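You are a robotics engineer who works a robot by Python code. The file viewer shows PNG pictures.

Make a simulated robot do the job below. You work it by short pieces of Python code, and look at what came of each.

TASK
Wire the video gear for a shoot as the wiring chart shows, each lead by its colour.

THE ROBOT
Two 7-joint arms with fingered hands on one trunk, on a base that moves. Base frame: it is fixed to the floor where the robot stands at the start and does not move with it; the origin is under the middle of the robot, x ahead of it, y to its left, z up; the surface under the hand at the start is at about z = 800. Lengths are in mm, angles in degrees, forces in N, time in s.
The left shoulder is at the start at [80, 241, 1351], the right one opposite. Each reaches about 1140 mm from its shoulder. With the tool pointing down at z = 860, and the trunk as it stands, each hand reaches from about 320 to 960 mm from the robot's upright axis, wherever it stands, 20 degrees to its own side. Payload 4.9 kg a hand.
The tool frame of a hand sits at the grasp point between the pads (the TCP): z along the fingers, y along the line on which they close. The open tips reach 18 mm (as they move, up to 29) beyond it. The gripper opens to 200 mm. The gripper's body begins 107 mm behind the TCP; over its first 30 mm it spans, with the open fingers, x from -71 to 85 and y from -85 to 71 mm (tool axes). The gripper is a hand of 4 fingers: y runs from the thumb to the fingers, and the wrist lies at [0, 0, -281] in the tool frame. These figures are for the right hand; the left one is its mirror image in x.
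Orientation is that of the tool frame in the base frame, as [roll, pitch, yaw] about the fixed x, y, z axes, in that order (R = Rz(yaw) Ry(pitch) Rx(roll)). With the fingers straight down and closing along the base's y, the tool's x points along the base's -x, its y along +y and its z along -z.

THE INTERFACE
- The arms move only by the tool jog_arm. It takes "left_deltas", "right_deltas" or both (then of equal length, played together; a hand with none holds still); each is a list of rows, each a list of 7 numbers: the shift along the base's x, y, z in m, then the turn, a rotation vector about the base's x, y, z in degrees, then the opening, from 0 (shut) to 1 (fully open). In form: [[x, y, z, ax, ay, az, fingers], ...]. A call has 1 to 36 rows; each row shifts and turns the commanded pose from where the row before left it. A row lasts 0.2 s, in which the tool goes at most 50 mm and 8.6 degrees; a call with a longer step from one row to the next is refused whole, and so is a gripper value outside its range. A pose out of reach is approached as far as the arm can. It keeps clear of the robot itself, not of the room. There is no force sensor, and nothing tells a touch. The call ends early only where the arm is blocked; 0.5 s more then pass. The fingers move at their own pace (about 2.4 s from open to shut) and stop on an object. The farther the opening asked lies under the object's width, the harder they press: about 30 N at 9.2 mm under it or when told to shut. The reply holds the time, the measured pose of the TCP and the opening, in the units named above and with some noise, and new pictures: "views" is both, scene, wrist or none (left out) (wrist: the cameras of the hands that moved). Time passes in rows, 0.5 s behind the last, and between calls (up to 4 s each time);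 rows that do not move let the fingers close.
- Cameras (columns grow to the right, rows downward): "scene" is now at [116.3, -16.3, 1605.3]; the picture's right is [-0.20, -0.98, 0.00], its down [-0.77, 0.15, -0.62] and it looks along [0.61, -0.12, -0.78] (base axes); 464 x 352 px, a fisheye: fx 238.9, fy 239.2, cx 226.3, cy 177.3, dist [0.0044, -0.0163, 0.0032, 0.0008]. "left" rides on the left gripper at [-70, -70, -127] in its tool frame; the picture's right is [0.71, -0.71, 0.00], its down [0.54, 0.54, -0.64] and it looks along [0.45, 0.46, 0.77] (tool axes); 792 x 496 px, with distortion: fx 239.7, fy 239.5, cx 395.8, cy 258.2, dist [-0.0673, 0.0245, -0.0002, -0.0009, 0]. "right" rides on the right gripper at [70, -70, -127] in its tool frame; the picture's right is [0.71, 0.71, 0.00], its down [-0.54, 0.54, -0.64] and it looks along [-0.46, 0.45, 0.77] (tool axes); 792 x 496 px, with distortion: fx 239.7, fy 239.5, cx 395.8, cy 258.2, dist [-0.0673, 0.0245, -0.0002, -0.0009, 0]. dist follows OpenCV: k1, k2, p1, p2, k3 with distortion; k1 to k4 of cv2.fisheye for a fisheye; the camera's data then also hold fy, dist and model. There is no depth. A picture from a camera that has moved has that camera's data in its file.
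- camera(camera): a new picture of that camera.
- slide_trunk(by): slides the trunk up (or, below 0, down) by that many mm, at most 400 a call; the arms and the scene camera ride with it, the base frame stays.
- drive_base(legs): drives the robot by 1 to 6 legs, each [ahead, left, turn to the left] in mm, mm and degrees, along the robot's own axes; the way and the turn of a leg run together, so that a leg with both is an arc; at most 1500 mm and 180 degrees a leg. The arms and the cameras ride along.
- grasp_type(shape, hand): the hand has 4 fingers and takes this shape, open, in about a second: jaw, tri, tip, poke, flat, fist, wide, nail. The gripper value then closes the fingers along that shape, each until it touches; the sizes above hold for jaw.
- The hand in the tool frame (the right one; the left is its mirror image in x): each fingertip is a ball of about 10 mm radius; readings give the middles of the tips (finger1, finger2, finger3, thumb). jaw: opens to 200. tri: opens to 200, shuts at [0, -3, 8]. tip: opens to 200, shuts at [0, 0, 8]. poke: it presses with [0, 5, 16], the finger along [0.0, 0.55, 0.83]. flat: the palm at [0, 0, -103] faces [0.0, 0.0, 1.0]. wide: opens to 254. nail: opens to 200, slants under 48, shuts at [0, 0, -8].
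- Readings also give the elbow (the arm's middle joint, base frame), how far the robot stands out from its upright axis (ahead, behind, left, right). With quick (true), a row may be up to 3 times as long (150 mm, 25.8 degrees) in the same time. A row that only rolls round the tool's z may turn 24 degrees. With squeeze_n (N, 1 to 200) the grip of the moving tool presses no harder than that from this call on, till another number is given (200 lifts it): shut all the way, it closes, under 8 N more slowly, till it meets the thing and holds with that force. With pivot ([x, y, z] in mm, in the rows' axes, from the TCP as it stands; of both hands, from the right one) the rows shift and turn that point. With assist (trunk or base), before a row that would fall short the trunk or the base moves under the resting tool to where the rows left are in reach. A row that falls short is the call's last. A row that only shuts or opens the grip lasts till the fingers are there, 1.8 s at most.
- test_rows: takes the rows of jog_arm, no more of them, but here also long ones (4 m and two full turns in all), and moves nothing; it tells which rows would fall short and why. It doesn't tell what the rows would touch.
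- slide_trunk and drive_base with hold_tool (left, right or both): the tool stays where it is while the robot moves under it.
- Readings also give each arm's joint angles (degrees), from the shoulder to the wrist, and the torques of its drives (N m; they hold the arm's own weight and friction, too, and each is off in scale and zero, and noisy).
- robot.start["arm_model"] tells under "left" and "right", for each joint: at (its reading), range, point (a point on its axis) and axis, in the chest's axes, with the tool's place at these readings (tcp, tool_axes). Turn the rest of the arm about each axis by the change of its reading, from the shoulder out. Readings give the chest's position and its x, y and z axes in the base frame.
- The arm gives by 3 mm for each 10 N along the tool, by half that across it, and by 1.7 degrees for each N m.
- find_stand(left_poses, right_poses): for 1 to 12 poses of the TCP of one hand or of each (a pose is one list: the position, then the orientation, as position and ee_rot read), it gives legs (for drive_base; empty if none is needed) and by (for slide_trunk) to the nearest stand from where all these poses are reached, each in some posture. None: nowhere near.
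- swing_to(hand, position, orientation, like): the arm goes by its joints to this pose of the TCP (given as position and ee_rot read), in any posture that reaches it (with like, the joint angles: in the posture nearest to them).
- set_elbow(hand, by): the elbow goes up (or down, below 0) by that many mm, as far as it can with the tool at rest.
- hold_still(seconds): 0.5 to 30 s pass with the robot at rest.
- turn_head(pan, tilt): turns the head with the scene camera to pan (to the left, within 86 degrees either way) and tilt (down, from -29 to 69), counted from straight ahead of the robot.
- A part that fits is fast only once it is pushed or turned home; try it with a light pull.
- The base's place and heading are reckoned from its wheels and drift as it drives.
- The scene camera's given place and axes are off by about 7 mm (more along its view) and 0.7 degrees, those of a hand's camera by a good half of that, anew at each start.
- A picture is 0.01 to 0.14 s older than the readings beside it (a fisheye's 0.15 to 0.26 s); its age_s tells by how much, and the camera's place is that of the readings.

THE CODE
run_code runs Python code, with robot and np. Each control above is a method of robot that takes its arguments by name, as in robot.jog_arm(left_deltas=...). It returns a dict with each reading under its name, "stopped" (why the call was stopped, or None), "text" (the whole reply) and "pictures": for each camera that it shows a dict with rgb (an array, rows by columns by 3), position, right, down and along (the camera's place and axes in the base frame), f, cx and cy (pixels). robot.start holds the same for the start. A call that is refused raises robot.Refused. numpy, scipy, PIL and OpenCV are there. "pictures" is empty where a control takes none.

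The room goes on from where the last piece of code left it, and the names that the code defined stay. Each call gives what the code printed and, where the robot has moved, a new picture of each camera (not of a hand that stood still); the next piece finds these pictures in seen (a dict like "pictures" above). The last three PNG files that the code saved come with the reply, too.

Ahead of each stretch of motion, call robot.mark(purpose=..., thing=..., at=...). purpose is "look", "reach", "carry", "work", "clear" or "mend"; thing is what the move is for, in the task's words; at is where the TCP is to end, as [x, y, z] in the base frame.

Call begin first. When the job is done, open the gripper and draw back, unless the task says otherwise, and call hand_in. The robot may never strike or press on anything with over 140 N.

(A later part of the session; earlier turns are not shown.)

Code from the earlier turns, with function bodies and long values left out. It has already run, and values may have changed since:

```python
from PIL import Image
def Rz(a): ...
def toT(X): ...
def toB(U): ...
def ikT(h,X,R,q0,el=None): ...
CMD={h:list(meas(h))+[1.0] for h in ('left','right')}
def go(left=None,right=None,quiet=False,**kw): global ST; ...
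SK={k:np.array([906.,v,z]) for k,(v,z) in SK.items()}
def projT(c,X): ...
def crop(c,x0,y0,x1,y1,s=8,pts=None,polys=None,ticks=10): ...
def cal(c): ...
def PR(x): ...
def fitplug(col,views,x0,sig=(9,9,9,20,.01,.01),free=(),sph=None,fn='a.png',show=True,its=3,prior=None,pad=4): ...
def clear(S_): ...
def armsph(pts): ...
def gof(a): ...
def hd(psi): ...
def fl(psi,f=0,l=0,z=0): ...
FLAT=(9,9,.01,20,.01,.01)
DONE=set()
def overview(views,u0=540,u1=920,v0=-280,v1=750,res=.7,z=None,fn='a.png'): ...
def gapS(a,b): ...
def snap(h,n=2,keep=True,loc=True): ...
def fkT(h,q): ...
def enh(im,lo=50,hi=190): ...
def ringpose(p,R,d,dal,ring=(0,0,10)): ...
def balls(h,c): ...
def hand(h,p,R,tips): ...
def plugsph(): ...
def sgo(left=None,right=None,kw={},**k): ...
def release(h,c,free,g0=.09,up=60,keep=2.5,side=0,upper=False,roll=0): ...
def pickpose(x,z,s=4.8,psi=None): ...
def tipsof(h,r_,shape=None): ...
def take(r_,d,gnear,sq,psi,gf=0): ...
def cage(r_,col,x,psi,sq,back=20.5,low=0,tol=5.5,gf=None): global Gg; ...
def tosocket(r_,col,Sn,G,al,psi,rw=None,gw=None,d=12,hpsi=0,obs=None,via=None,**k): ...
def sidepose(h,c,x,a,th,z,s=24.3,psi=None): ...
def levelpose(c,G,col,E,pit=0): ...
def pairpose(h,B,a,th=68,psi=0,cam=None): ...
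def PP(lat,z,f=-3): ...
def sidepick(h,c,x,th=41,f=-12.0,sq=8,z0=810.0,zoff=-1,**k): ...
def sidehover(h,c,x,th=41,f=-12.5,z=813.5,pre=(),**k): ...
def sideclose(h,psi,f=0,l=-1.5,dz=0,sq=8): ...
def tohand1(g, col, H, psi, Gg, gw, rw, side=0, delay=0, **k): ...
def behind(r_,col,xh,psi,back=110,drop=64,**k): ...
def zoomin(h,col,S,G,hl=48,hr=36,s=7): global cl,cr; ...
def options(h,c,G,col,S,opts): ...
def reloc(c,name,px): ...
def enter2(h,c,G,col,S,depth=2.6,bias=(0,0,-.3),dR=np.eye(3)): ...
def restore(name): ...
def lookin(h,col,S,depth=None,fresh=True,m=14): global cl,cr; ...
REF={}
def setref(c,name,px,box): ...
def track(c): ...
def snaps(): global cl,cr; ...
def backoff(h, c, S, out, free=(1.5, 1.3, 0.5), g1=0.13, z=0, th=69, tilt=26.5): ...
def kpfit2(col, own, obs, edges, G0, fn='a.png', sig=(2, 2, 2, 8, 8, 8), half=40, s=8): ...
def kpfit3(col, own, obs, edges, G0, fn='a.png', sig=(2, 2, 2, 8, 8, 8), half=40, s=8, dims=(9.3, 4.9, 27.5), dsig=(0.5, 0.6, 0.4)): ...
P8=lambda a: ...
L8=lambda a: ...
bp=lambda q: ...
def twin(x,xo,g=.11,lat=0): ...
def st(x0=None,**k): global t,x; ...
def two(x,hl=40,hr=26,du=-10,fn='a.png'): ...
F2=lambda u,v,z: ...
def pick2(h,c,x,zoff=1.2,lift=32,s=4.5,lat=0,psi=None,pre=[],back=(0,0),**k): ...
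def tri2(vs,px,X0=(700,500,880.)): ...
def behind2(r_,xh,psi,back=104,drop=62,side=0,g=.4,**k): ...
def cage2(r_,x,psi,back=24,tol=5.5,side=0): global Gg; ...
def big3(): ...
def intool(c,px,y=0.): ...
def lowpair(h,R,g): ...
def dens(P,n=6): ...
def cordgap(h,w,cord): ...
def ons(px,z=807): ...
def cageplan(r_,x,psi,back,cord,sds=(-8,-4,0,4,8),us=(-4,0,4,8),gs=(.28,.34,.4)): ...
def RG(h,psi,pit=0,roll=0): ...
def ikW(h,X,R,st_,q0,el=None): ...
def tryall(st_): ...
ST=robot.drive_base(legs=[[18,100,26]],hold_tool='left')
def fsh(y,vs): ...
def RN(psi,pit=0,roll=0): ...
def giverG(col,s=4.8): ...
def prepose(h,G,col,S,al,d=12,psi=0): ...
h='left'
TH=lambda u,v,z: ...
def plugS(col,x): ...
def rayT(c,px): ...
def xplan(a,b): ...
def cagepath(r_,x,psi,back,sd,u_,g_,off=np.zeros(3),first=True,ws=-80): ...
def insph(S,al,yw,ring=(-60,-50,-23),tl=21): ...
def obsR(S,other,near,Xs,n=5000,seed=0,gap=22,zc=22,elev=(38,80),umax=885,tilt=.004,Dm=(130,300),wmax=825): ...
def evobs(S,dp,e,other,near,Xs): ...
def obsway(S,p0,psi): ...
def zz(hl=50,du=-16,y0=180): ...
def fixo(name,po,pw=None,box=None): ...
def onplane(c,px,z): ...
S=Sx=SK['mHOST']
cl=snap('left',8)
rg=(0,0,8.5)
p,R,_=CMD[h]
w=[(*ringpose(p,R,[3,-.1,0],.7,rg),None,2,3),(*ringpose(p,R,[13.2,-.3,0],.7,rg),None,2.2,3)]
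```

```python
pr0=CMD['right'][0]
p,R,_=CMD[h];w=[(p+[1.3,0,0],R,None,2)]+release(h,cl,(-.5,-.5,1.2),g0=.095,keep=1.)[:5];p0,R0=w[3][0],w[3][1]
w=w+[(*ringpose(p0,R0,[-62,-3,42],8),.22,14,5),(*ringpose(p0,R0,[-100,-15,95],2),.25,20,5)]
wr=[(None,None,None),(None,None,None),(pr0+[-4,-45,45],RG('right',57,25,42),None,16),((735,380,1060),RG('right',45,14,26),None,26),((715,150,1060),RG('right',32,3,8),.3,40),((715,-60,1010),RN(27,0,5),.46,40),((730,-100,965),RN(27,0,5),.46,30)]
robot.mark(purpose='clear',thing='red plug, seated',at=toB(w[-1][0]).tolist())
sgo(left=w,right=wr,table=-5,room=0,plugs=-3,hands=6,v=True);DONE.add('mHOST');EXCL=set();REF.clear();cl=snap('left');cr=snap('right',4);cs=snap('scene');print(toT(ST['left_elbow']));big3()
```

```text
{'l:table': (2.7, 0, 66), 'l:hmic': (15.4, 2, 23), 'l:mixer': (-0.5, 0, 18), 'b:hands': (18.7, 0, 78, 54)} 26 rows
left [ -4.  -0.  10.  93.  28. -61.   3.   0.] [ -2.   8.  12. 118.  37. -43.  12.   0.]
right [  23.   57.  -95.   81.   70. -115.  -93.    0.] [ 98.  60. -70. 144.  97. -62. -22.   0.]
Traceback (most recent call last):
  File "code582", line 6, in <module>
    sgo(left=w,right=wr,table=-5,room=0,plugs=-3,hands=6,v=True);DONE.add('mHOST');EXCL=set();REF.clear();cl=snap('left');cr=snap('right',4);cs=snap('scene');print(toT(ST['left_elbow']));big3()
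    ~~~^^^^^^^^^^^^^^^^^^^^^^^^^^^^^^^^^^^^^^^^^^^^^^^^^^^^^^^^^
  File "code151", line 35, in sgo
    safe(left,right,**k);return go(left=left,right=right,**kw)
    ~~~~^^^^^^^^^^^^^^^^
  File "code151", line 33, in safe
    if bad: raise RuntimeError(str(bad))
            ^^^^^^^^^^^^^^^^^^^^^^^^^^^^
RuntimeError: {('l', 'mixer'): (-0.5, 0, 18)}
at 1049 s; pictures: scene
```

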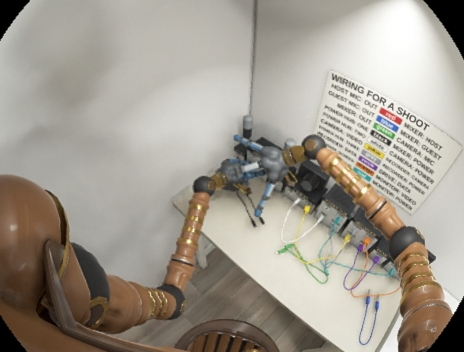

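```python
print(fkT('right',np.array(ST['right_joint angles']))[2][:2].round())
for P_,e in (((730,-100,965),(27,0,5)),((745,-110,920),(27,0,5)),((755,-135,880),(27,0,5)),((760,-120,802),(27,0,0)),((740,-60,940),(27,0,5)),((730,40,980),(28,0,5)),((720,150,1010),(30,0,5)),((760,-120,1000),(27,5,0)),((760,-100,1130),(27,10,0)),((760,-60,1235),(27,15,0)),((760,50,1235),(27,22,0))):
    q,er,pts=ikT('right',np.array(P_,float),RN(*e),[70,60,-80,130,90,-90,0]);a=np.r_[hand('right',np.array(P_,float),RN(*e),tipsof('right',23)),armsph(pts)]
    print(P_,e,q.round(),round(er,1),pts[3].round(),{k:round(float(v_[0]),1) for k,v_ in clear(a).items() if v_[0]<50})
```

```text
[[ 384. -106. 1459.]
 [ 384. -106. 1349.]]
(730, -100, 965) (27, 0, 5) [  95.   78. -103.  140.   76.  -88.  -46.] 0.0 [ 572. -501. 1248.] {}
(745, -110, 920) (27, 0, 5) [  96.   76. -108.  136.   72.  -85.  -49.] 0.0 [ 565. -499. 1229.] {'rec': 37.4, 'drive': 44.7}
(755, -135, 880) (27, 0, 5) [  98.   76. -113.  132.   69.  -80.  -54.] 0.0 [ 550. -505. 1226.] {'drive': 11.2, 'mon': 34.9}
(760, -120, 802) (27, 0, 0) [  94.   70. -120.  127.   56.  -80.  -50.] 0.0 [ 570. -476. 1177.] {'table': -1.6, 'rec': 38.2, 'drive': 5.9, 'mon': 44.7}
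(740, -60, 940) (27, 0, 5) [  90.   72. -103.  138.   72.  -91.  -42.] 0.0 [ 603. -469. 1201.] {'rec': 27.0}
(730, 40, 980) (28, 0, 5) [ 73.  71. -96. 138.  75. -96. -28.] 0.0 [ 698. -390. 1200.] {}
(720, 150, 1010) (30, 0, 5) [ 54.  74. -91. 132.  79. -96. -18.] 0.0 [ 779. -278. 1223.] {}
(760, -120, 1000) (27, 5, 0) [ 96.  82. -99. 142.  75. -87. -45.] 0.0 [ 568. -510. 1283.] {}
(760, -100, 1130) (27, 10, 0) [  92.   77.  -73.  145.   88. -104.  -41.] 0.0 [ 597. -491. 1259.] {}
(760, -60, 1235) (27, 15, 0) [  82.   84.  -57.  144.  100. -107.  -32.] 0.0 [ 655. -463. 1322.] {}
(760, 50, 1235) (27, 22, 0) [  66.   85.  -59.  145.   91. -106.  -16.] 0.0 [ 746. -371. 1333.] {}
at 1049 s; pictures: none, as the robot has not moved
```

```python
wr=[(None,None,None),(None,None,None),(pr0+[-4,-45,40],RG('right',57,25,42),None,16),((735,370,1035),RG('right',45,14,26),None,26),((720,160,1015),RG('right',32,3,8),.3,40),((728,-20,975),RN(27,0,5),.46,40),((736,-105,925),RN(27,0,5),.46,28)]
robot.mark(purpose='clear',thing='red plug, seated',at=toB(w[-1][0]).tolist())
sgo(left=w,right=wr,table=-5,room=-2,plugs=-3,hands=6,v=True);DONE.add('mHOST');EXCL=set();REF.clear();cl=snap('left');cr=snap('right',4);cs=snap('scene');print(toT(ST['left_elbow']));big3()
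```

```text
{'l:table': (2.7, 0, 66), 'l:hmic': (15.4, 2, 23), 'l:mixer': (-0.5, 0, 18), 'b:hands': (18.7, 0, 78, 54)} 26 rows
left [ -4.  -0.  10.  93.  28. -61.   3.   0.] [ -2.   8.  12. 118.  37. -43.  12.   0.]
right [  23.   58. -101.   81.   66. -108.  -93.    0.] [100.  60. -75. 140.  97. -62. -24.   0.]
left pos [776.9  599.69 940.3 ] err [1.48 2.77 1.55] rot [ 0.02  0.   -0.02] gap 49.1 q [ -1.7  -0.8  12.8 118.4  33.6 -60.7  11.3] el [207.58 351.84 906.8 ]
right pos [ 733.06 -102.26  921.2 ] err [-2.94  2.74 -3.8 ] rot [-0.04 -0.13  0.1 ] gap 91.0 q [  94.    81.1 -111.1  138.3   71.5  -79.3  -45.2] el [ 580.75 -502.83 1267.4 ]
left off [0.12 0.7  1.41] [ 0.04  0.07 -0.04] 3 sockets
no sockets
right off [-2.85  2.29 -3.86] [ 0.08 -0.11  0.09] 0 sockets
[207.58 351.84 906.8 ]
at 1055 s; pictures: scene, right, left, a.png, b.png, c.png
```

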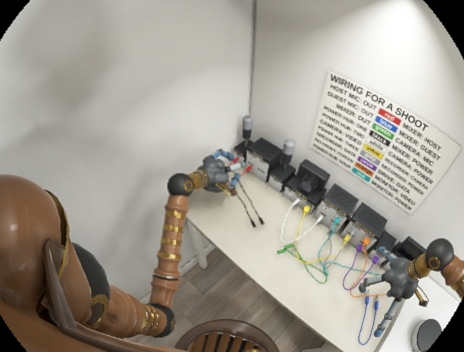

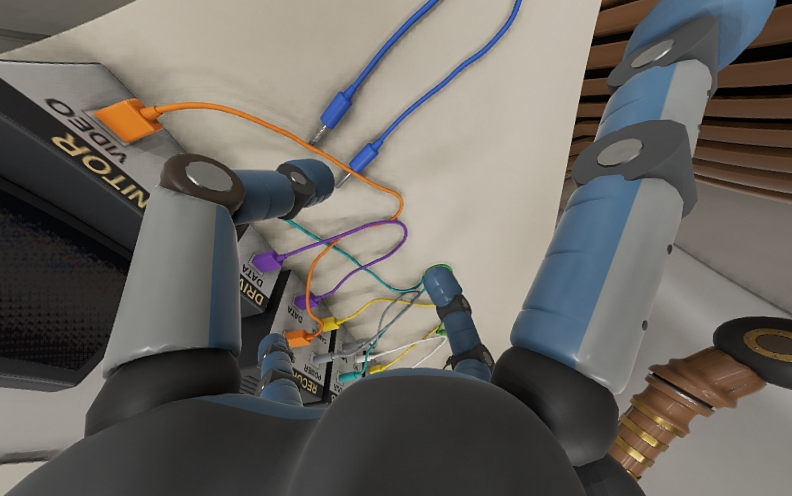

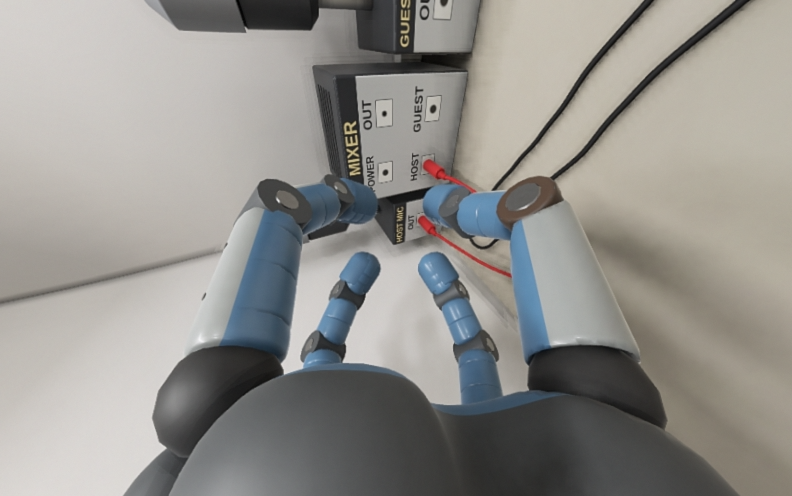

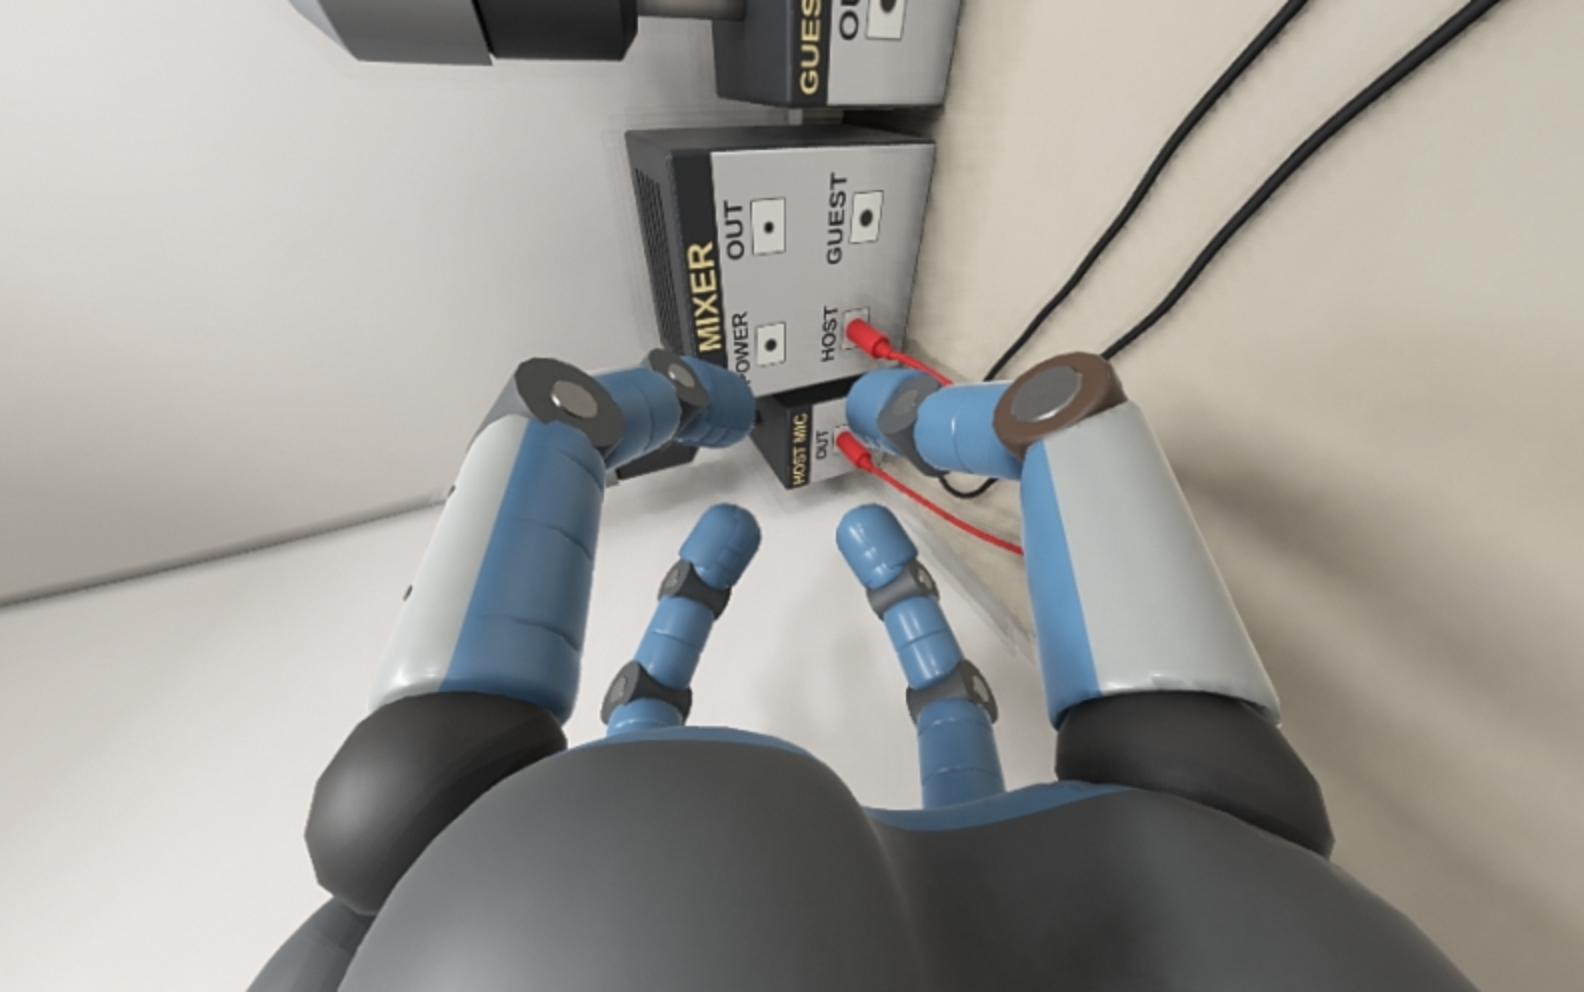

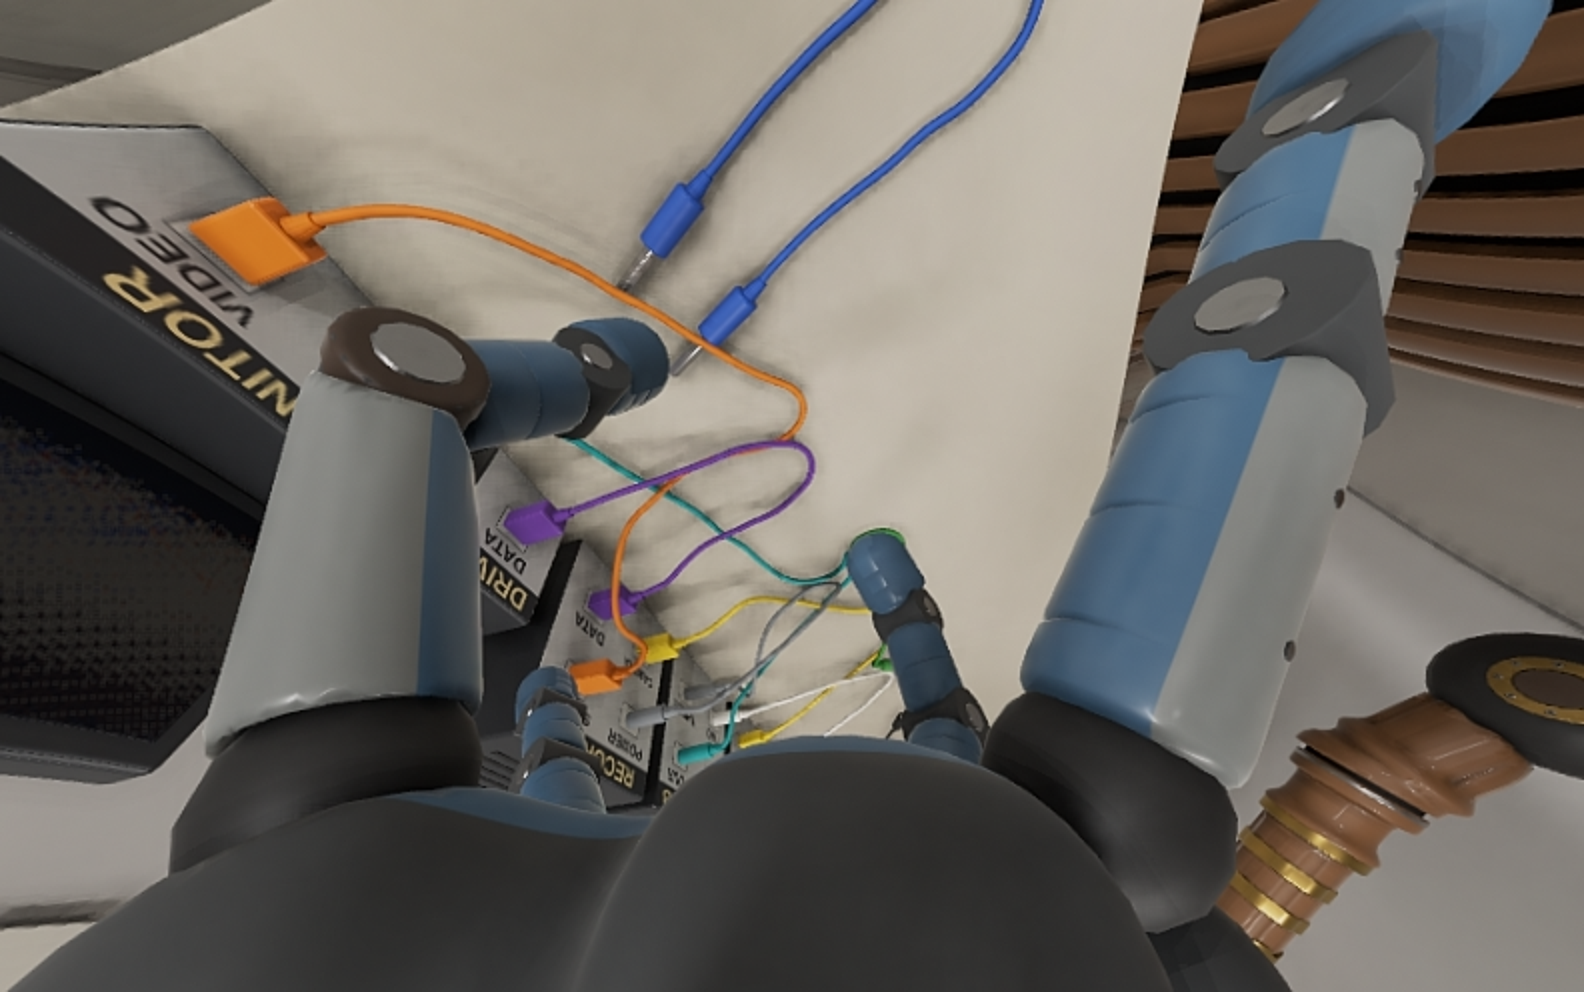

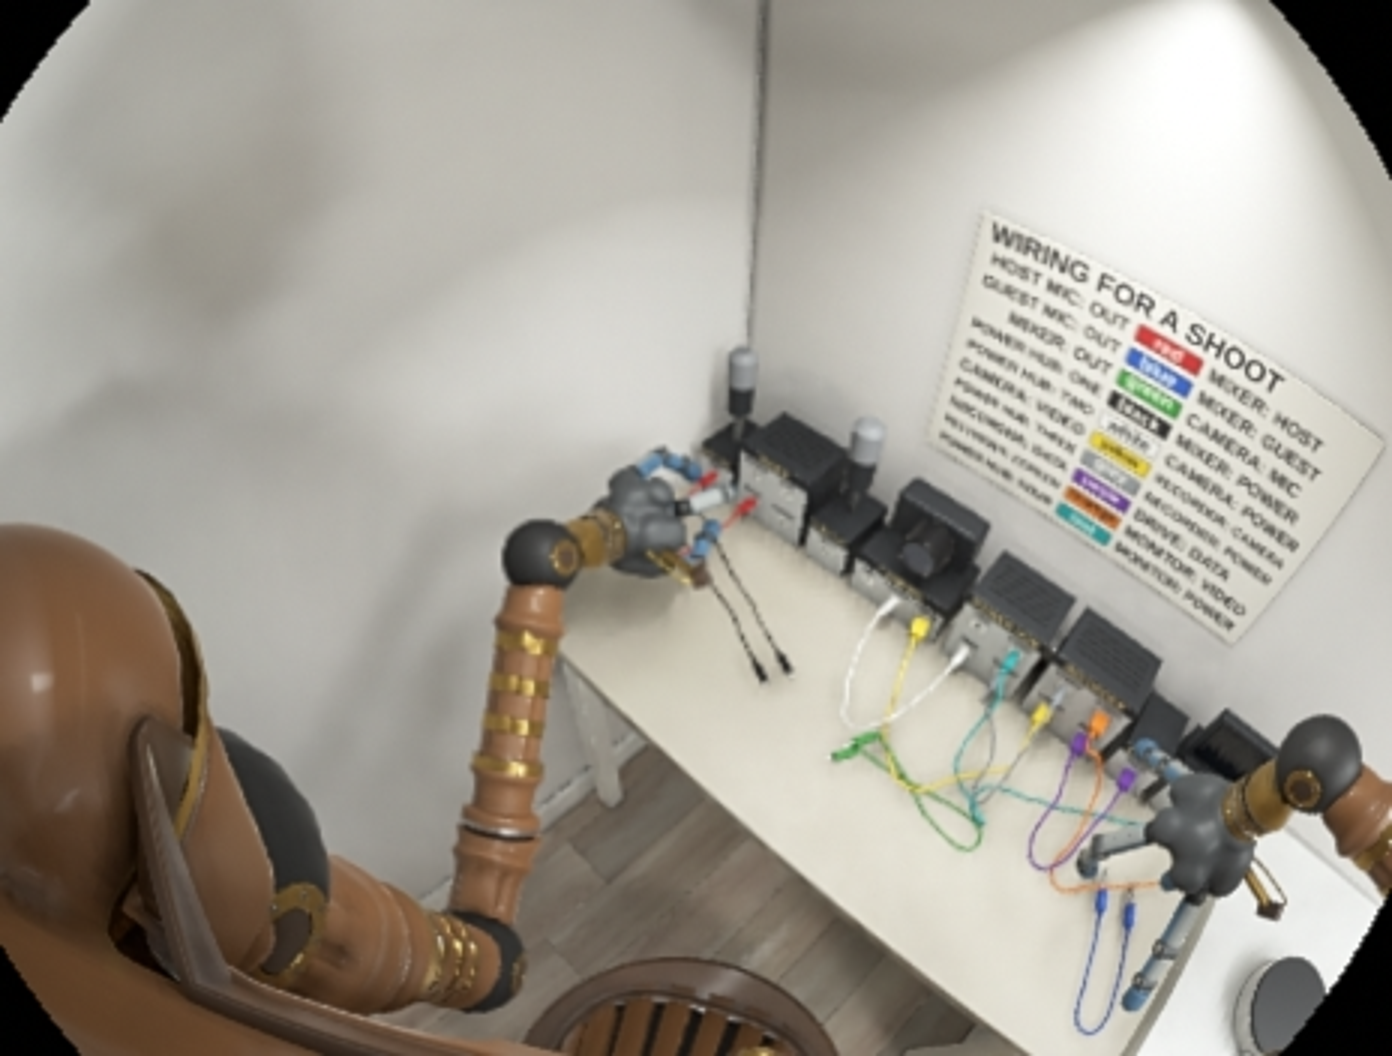

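```python
col='blue'
print(projT(cal(cr),np.array([SK['moVIDEO']-[14,0,0],SK['drive']-[14,0,0],SK['rDATA']-[14,0,0],SK['rSCREEN']-[14,0,0]])))
xo=fitplug(col,[cr],[*onplane(cr,(335.5,110),808.2),808.2,27,0,0],sig=FLAT,fn='a.png');xi=fitplug(col,[cr],[*onplane(cr,(364,157.5),808.2),808.2,27,0,0],sig=FLAT,fn='b.png');print(xo,xi,(xi[:3]-xo[:3])@PR(xo))
OPx=[(157,109),(180,105),(205,105),(240,113),(275,128),(312,146),(335,160),(352,172),(375,186),(392,191),(401,200),(400,213),(393,220)]
OS=[(400,285),(396,290),(388,294),(378,296),(367,296.5),(357,296),(353,295),(351,291),(352,287),(358,281),(362,270)]
def curve3s(c1,P1,c2,P2,rng=(90,380)):
    P2=np.array(P2,float);Q=np.concatenate([np.linspace(a,b,30) for a,b in zip(P2[:-1],P2[1:])]);out=[]
    for px in P1:
        o_,d=rayT(c1,px);X=o_+np.arange(*rng,.5)[:,None]*d;e=np.nan_to_num(np.linalg.norm(projT(c2,X)[:,None]-Q[None],axis=2).min(1),nan=999);i=e.argmin();out.append(np.r_[X[i],e[i]])
    return np.array(out)
print(np.c_[[onplane(cr,px,804) for px in OPx],[onplane(cr,px,815) for px in OPx]].round())
overview([cr],u0=540,u1=920,v0=-290,v1=60,res=.35,fn='c.png');
```

```text
[[129.5  120.15]
 [267.35 261.38]
 [306.38 301.3 ]
 [297.5  337.88]]
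[ 751.11 -168.84  808.2    26.86    0.      0.  ] [ 744.33 -123.32  808.2    25.03    0.     -0.  ] [14.52 43.67 -0.  ]
[[ 893. -218.  884. -217.]
 [ 872. -214.  865. -214.]
 [ 853. -208.  846. -208.]
 [ 830. -194.  824. -194.]
 [ 810. -173.  805. -175.]
 [ 787. -148.  783. -151.]
 [ 772. -129.  769. -132.]
 [ 762. -112.  759. -116.]
 [ 745.  -90.  743.  -95.]
 [ 730.  -78.  729.  -84.]
 [ 724.  -64.  723.  -70.]
 [ 730.  -48.  729.  -55.]
 [ 741.  -41.  739.  -49.]]
at 1055 s; pictures: a.png, b.png, c.png
```

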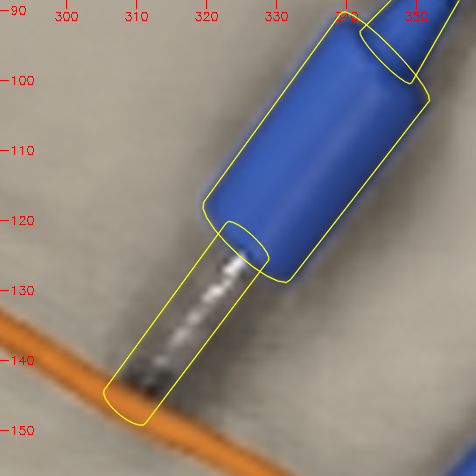

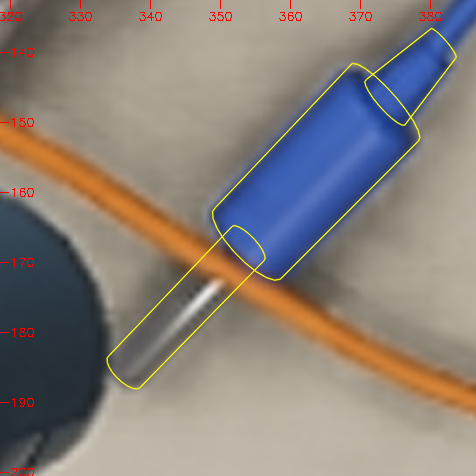

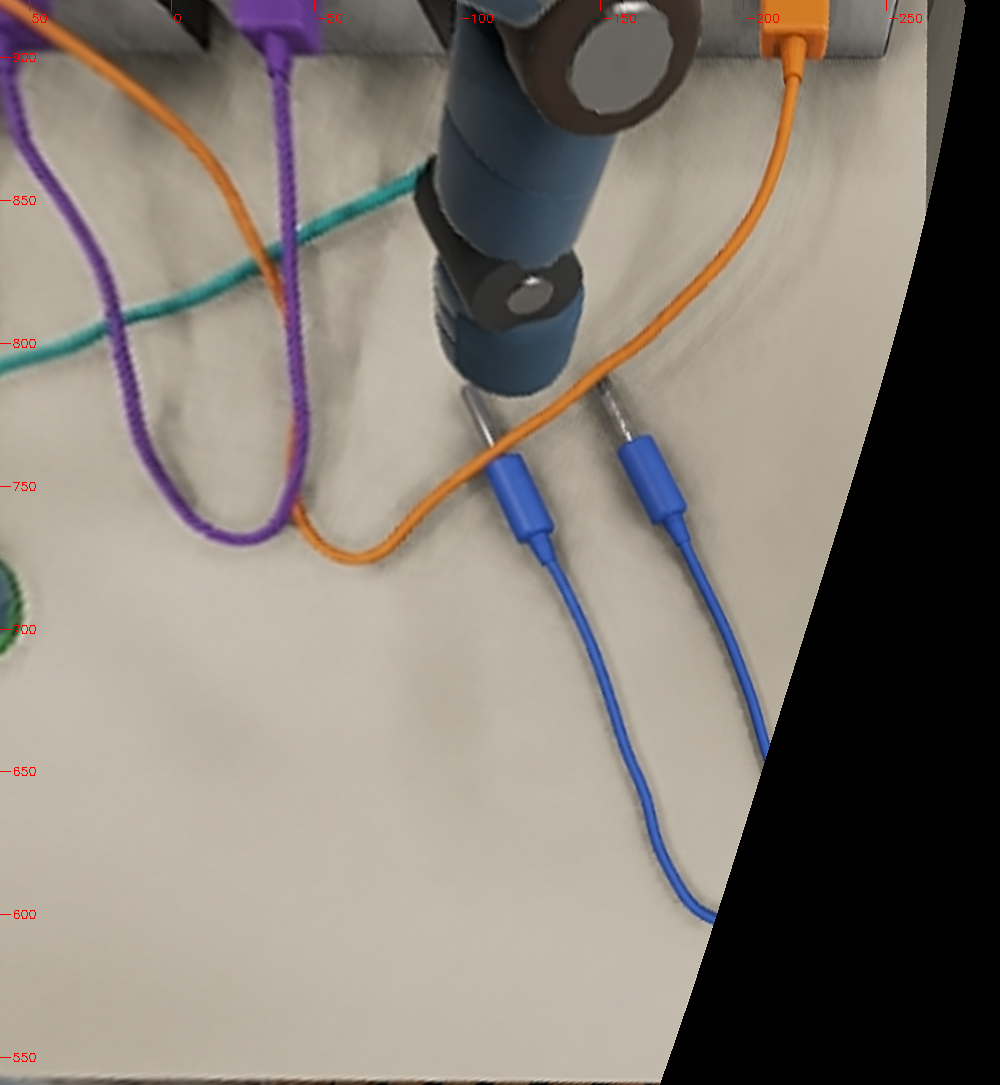

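```python
print(tipsof('right',21),tipsof('right',55.5))
pk,Rk=pickpose(xo,801.7,5.3,27);a=hand('right',pk,Rk,tipsof('right',21));print(np.c_[(a[18:36,:3]-pk)@Rz(27),a[18:36,3]].round(1)[:12]);print(np.c_[(a[36:54,:3]-pk)@Rz(27),a[36:54,3]].round(1))
for ps in (17,22,27,32,37,42):
    pk,Rk=pickpose(xo,801.7,5.3,ps);a=hand('right',pk,Rk,tipsof('right',21));print(ps,gapS(a,plugS(col,xi)),gapS(a,plugsph()),{k:round(float(v_[0]),1) for k,v_ in clear(a).items() if v_[0]<30},a[36,:3].round())
Image.fromarray(enh(crop(cs,300,230,420,350,9),60,240)).save('a.png')
Image.fromarray(enh(crop(cal(cr),230,140,450,360,5),20,220)).save('b.png')
```

```text
[[ 145.     0.   -11.5]
 [   0.    21.    -8. ]
 [-145.     0.   -11.5]
 [   0.   -21.    -8. ]] [[ 145.     0.   -11.5]
 [   0.    55.5    8. ]
 [-145.     0.   -11.5]
 [   0.   -55.5    8. ]]
[[-0.  21.   8.  10. ]
 [ 0.  25.8  9.5 10.4]
 [ 0.  30.6 11.  10.8]
 [-0.  35.4 12.5 11.2]
 [ 0.  40.3 14.  11.6]
 [ 0.  45.1 15.5 12. ]
 [ 0.  45.1 15.5 11. ]
 [-0.  50.4 21.6 11.2]
 [ 0.  55.8 27.6 11.4]
 [-0.  61.1 33.6 11.6]
 [ 0.  66.5 39.6 11.8]
 [-0.  71.9 45.7 12. ]]
[[145.    0.   11.5  10. ]
 [143.2   0.   16.   10.4]
 [141.4   0.   20.5  10.8]
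 [139.6   0.   25.   11.2]
 [137.8  -0.   29.5  11.6]
 [136.    0.   34.   12. ]
 [136.    0.   34.   11. ]
 [130.8   0.   40.4  11.2]
 [125.6   0.   46.8  11.4]
 [120.4  -0.   53.2  11.6]
 [115.2   0.   59.6  11.8]
 [110.   -0.   66.   12. ]
 [110.   -0.   66.   13. ]
 [ 99.4   0.   73.8  13. ]
 [ 88.8   0.   81.6  13. ]
 [ 78.2   0.   89.4  13. ]
 [ 67.6   0.   97.2  13. ]
 [ 57.    0.  105.   13. ]]
17 (np.float64(-9.5), 22, 3) (np.float64(1.8), 43, 10) {'table': -1.9, 'drive': 19.9, 'mon': -2.3} [ 897. -123.  813.]
22 (np.float64(-9.6), 22, 2) (np.float64(11.8), 44, 11) {'table': -1.9, 'drive': 10.7, 'mon': 1.9} [ 893. -111.  813.]
27 (np.float64(-9.6), 22, 1) (np.float64(21.4), 44, 11) {'table': -1.9, 'drive': 8.0, 'mon': 10.2} [888. -99. 813.]
32 (np.float64(-9.5), 22, 0) (np.float64(11.2), 41, 20) {'table': -1.9, 'drive': 13.4, 'mon': 21.8} [882. -88. 813.]
37 (np.float64(-9.1), 22, 0) (np.float64(2.4), 41, 20) {'table': -1.9, 'drive': 20.6, 'cab': 25.5} [875. -78. 813.]
42 (np.float64(-7.4), 22, 0) (np.float64(-1.5), 41, 20) {'table': -1.9, 'drive': 28.6, 'cab': 15.7} [866. -68. 813.]
at 1055 s; pictures: a.png, b.png
```

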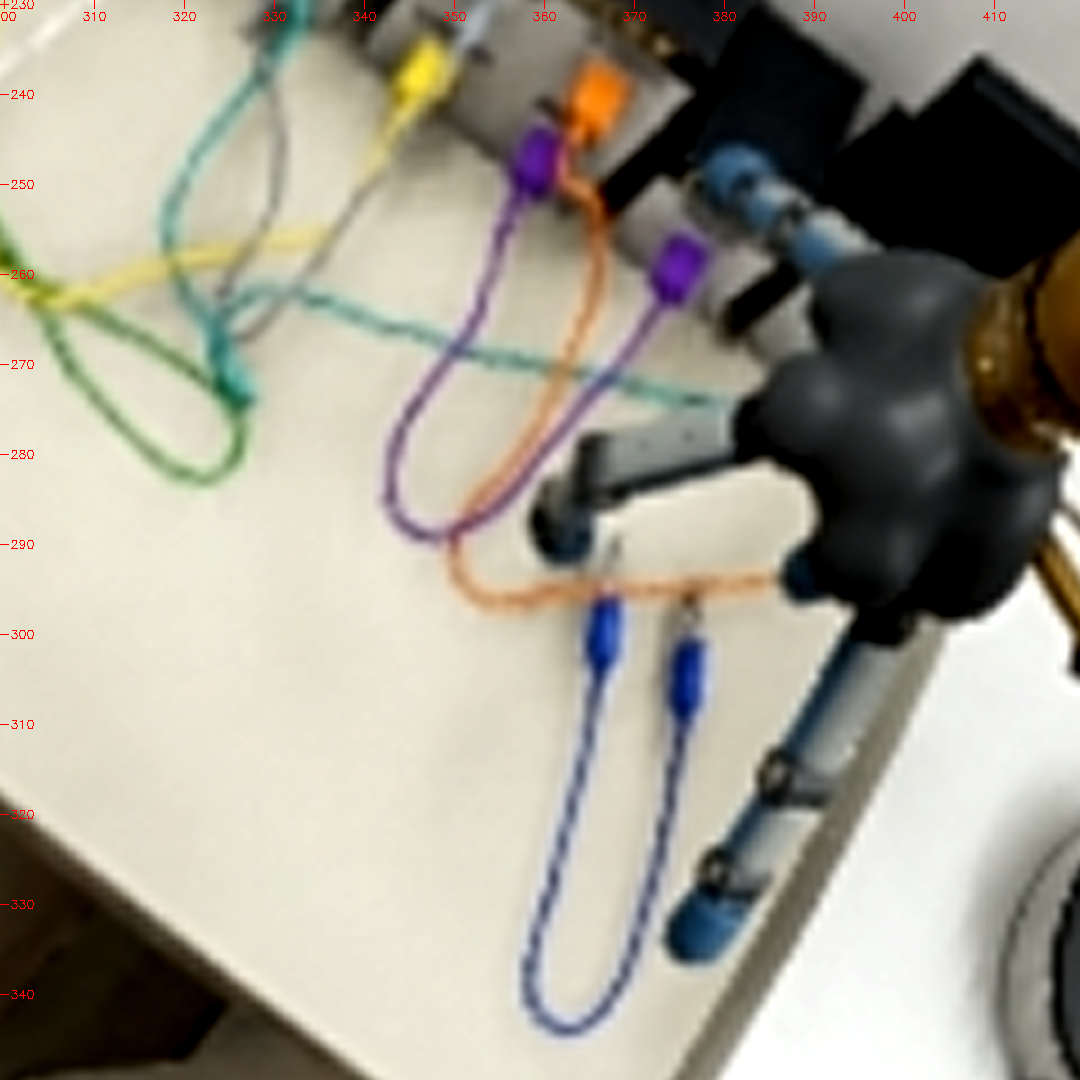

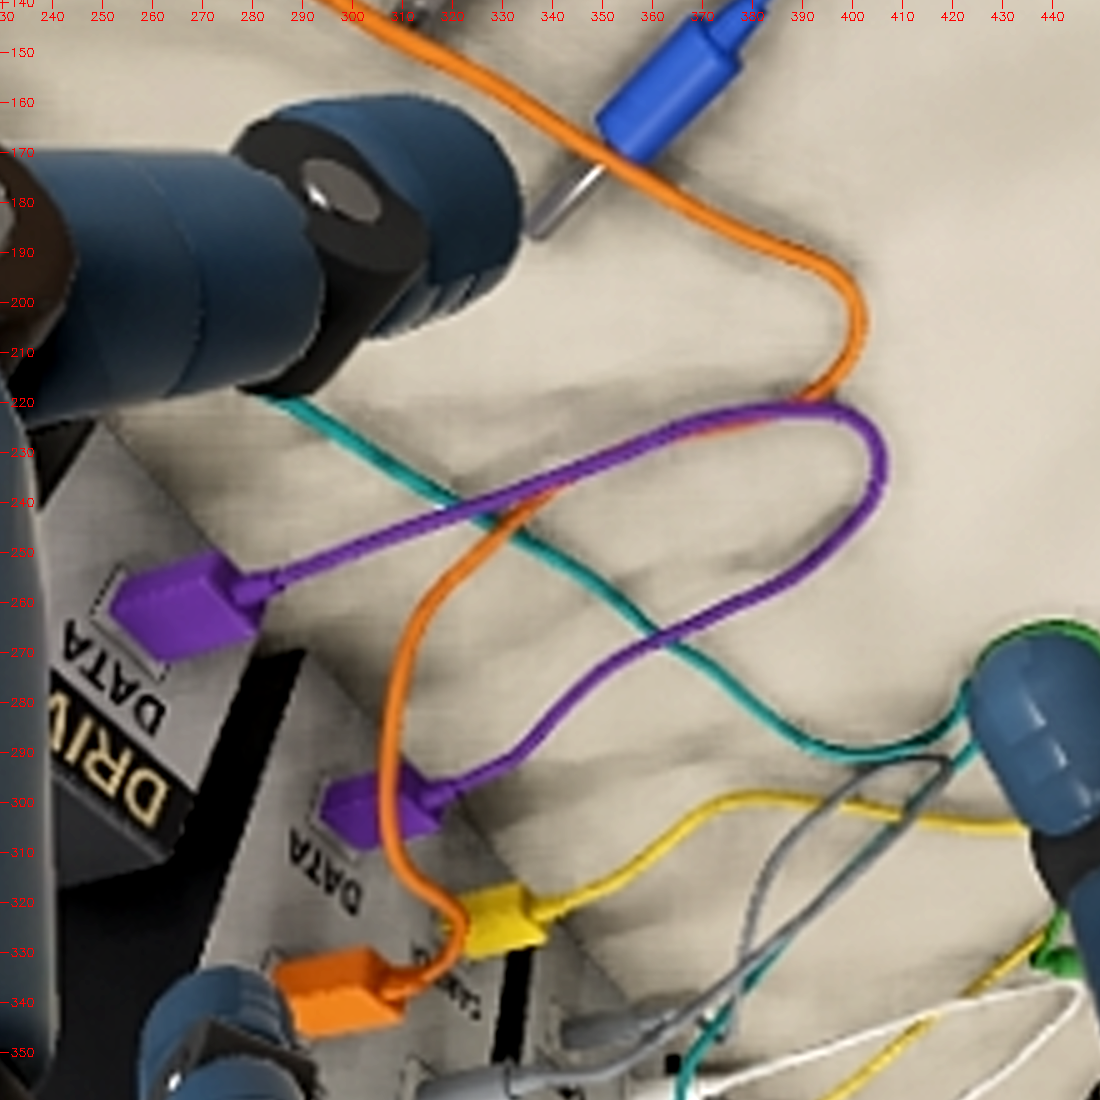

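```python
Rn=RN(52,6,5);tt=tipsof('right',55.5)[3];TH=lambda u,v,z:np.array([u,v,z])-Rn@tt
a=xi[:3]+fl(xi[3],-6,-22,0);a[2]=812.8;b=a+30*hd(130);o_=-cr['off']*[1,1,.9]
for q_ in (a,b):
    A_=hand('right',TH(*q_),Rn,tipsof('right',55.5));print(q_.round(),A_[[0,18,36,54],:3].round().tolist(),gapS(A_,plugS(col,xo)),gapS(A_,plugS(col,xi)))
robot.mark(purpose='reach',thing='inner blue plug, to slide it aside',at=toB(TH(*a)).tolist())
sgo(right=[(TH(*(a+[0,0,75]))+o_,RN(48,6,5),.46,20,7),(TH(*(a+[0,0,32]))+o_,Rn,.46,15)],v=True);cr=snap('right',3)
xo2=fitplug(col,[cr],xo,sig=FLAT,fn='a.png');xi2=fitplug(col,[cr],xi,sig=FLAT,fn='b.png');print(xo2,xi2,balls('right',cr),a)
```

```text
[ 748. -146.  813.] [[616.0, -228.0, 822.0], [660.0, -79.0, 822.0], [793.0, -1.0, 852.0], [748.0, -146.0, 813.0]] (np.float64(2.9), 56, 6) (np.float64(6.0), 54, 1)
[ 729. -123.  813.] [[596.0, -205.0, 822.0], [641.0, -56.0, 822.0], [774.0, 22.0, 852.0], [729.0, -123.0, 813.0]] (np.float64(25.0), 59, 5) (np.float64(-7.7), 54, 0)
{} 7 rows
right [  95.   81. -123.  137.   62.  -78.  -71.    0.] [  99.   82. -112.  140.   71.  -68.  -51.    0.]
right pos [ 703.79 -116.05  860.1 ] err [-3.42 -0.52 -0.91] rot [0.4  0.19 0.04] gap 91.0 q [  97.3   83.5 -124.2  138.3   62.1  -65.6  -70.5] el [ 554.24 -516.95 1277.3 ]
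no sockets
right off [-3.61 -0.3  -1.64] [0.37 0.17 0.02] 0 sockets
[ 750.9  -169.82  808.2    26.72   -0.     -0.  ] [ 744.91 -123.73  808.2    25.33   -0.     -0.  ] [[ 613.91 -231.73  855.65]
 [ 658.96  -80.59  856.99]
 [ 792.82   -3.39  888.17]
 [ 746.67 -147.51  846.73]] [ 748.2  -145.79  812.8 ]
at 1057 s; pictures: scene, right, a.png, b.png
```

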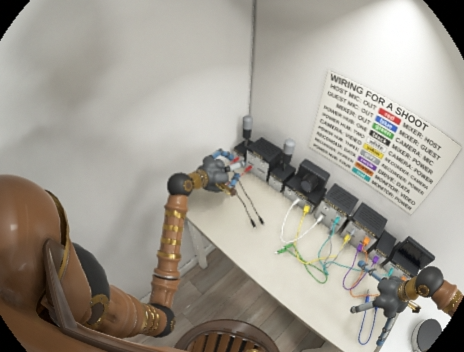

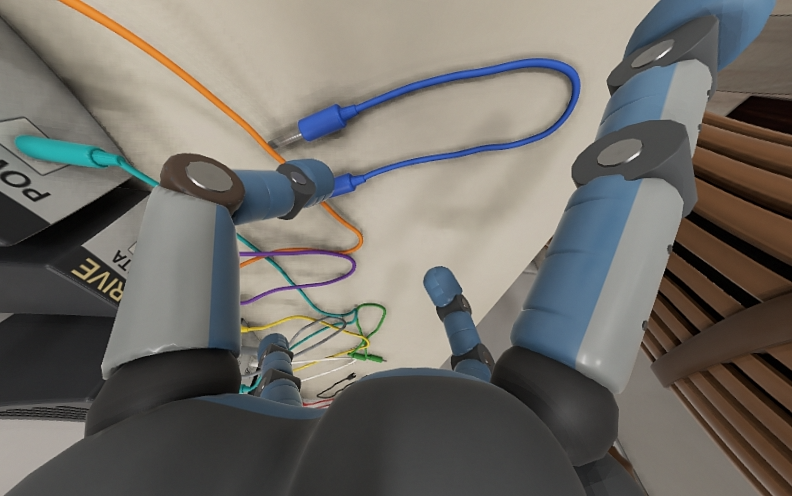

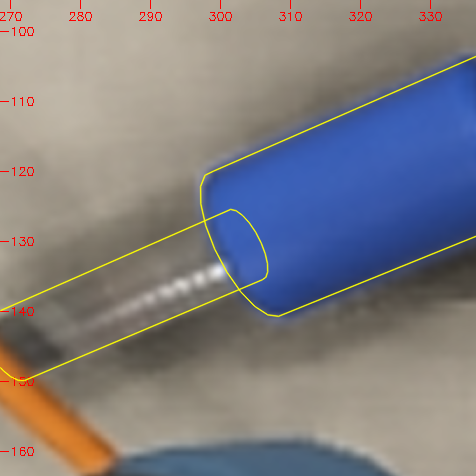

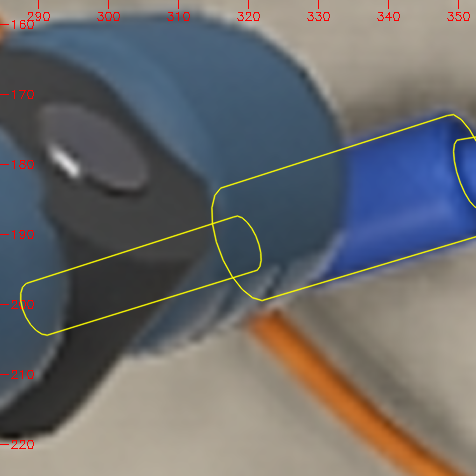

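```python
xo=(xo+xo2)/2;p,R,_=CMD['right'];a=np.array([748.2,-145.6,812.6]);pa=p+a-balls('right',cr)[3];pb=pa+31*hd(130)
ph,Rk=pickpose(xo,838,5.3,27.5);o_=np.array([3,-.5,1.5])
robot.mark(purpose='work',thing='inner blue plug, slid aside',at=toB(pb).tolist())
w=[(pa+[0,0,14],R,.46,11),(pa,R,.46,7),(pb,R,.46,8),(pb+[2,-3,24],R,.46,12),(pb+[15,-18,75],RN(50,4,4),.3,22),(ph+o_+[-8,6,78],RN(31,2),.11,22,7),(ph+o_+[0,0,45],Rk,.11,16),(ph+o_,Rk,.11,11)]
sgo(right=w,v=True);cr=snap('right',3)
xo=fitplug(col,[cr],xo,sig=FLAT,fn='a.png');xi=fitplug(col,[cr],xi+[-15,18,0,-5,0,0],sig=FLAT,fn='b.png');print(xo,xi,balls('right',cr))
pk,Rk=pickpose(xo,801.7,5.3,27.5);A_=hand('right',pk,Rk,tipsof('right',21));print(gapS(A_,plugS(col,xi)))
Image.fromarray(cr['rgb']).resize((1584,992),Image.BICUBIC).save('c.png')
```

```text
{'r:table': (2.5, 3, 54), 'r:drive': (5.8, 25, 36), 'r:mon': (8.3, 25, 36), 'r:plugs': (21.4, 25, 36)} 26 rows
right [  91.   82. -130.  129.   57.  -79.  -70.    0.] [  98.   84. -113.  141.   67.  -61.  -50.    0.]
Traceback (most recent call last):
  File "code588", line 5, in <module>
    sgo(right=w,v=True);cr=snap('right',3)
    ~~~^^^^^^^^^^^^^^^^
  File "code151", line 35, in sgo
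    safe(left,right,**k);return go(left=left,right=right,**kw)
    ~~~~^^^^^^^^^^^^^^^^
  File "code151", line 33, in safe
    if bad: raise RuntimeError(str(bad))
            ^^^^^^^^^^^^^^^^^^^^^^^^^^^^
RuntimeError: {('r', 'drive'): (5.8, 25, 36)}
at 1057 s; pictures: scene
```

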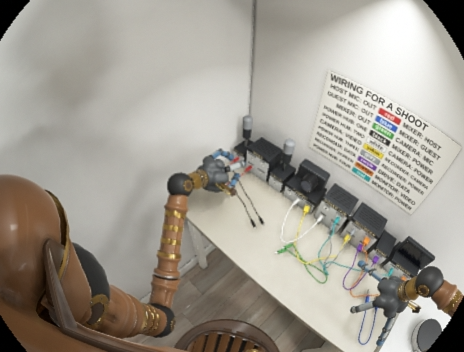

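```python
sgo(right=w,room=4);cr=snap('right',3)
xo=fitplug(col,[cr],xo,sig=FLAT,fn='a.png');xi=fitplug(col,[cr],xi+[-15,18,0,-5,0,0],sig=FLAT,fn='b.png');print(xo,xi,balls('right',cr))
pk,Rk=pickpose(xo,801.7,5.3,27.5);A_=hand('right',pk,Rk,tipsof('right',21));print(gapS(A_,plugS(col,xi)))
Image.fromarray(cr['rgb']).resize((1584,992),Image.BICUBIC).save('c.png')
```

```text
{'r:table': (2.5, 3, 54), 'r:drive': (5.8, 25, 36), 'r:mon': (8.3, 25, 36), 'r:plugs': (21.4, 25, 36)} 26 rows
right pos [ 759.28 -164.76  838.5 ] err [-2.36  1.21 -1.  ] rot [ 0.27 -0.09  0.  ] gap 21.6 q [  95.7   81.3 -121.5  130.2   61.9  -72.4  -51. ] el [ 563.94 -508.81 1263.2 ]
no sockets
right off [-3.58  0.22 -1.88] [ 0.28 -0.09 -0.02] 0 sockets
[ 752.35 -169.28  808.2    20.97   -0.      0.  ] [ 730.02 -110.11  808.2    26.32    0.     -0.  ] [[ 628.24 -232.89  849.19]
 [ 749.17 -147.87  845.5 ]
 [ 887.57  -99.12  851.25]
 [ 767.42 -184.26  845.94]]
(np.float64(2.3), 23, 3)
at 1062 s; pictures: scene, right, a.png, b.png, c.png
```

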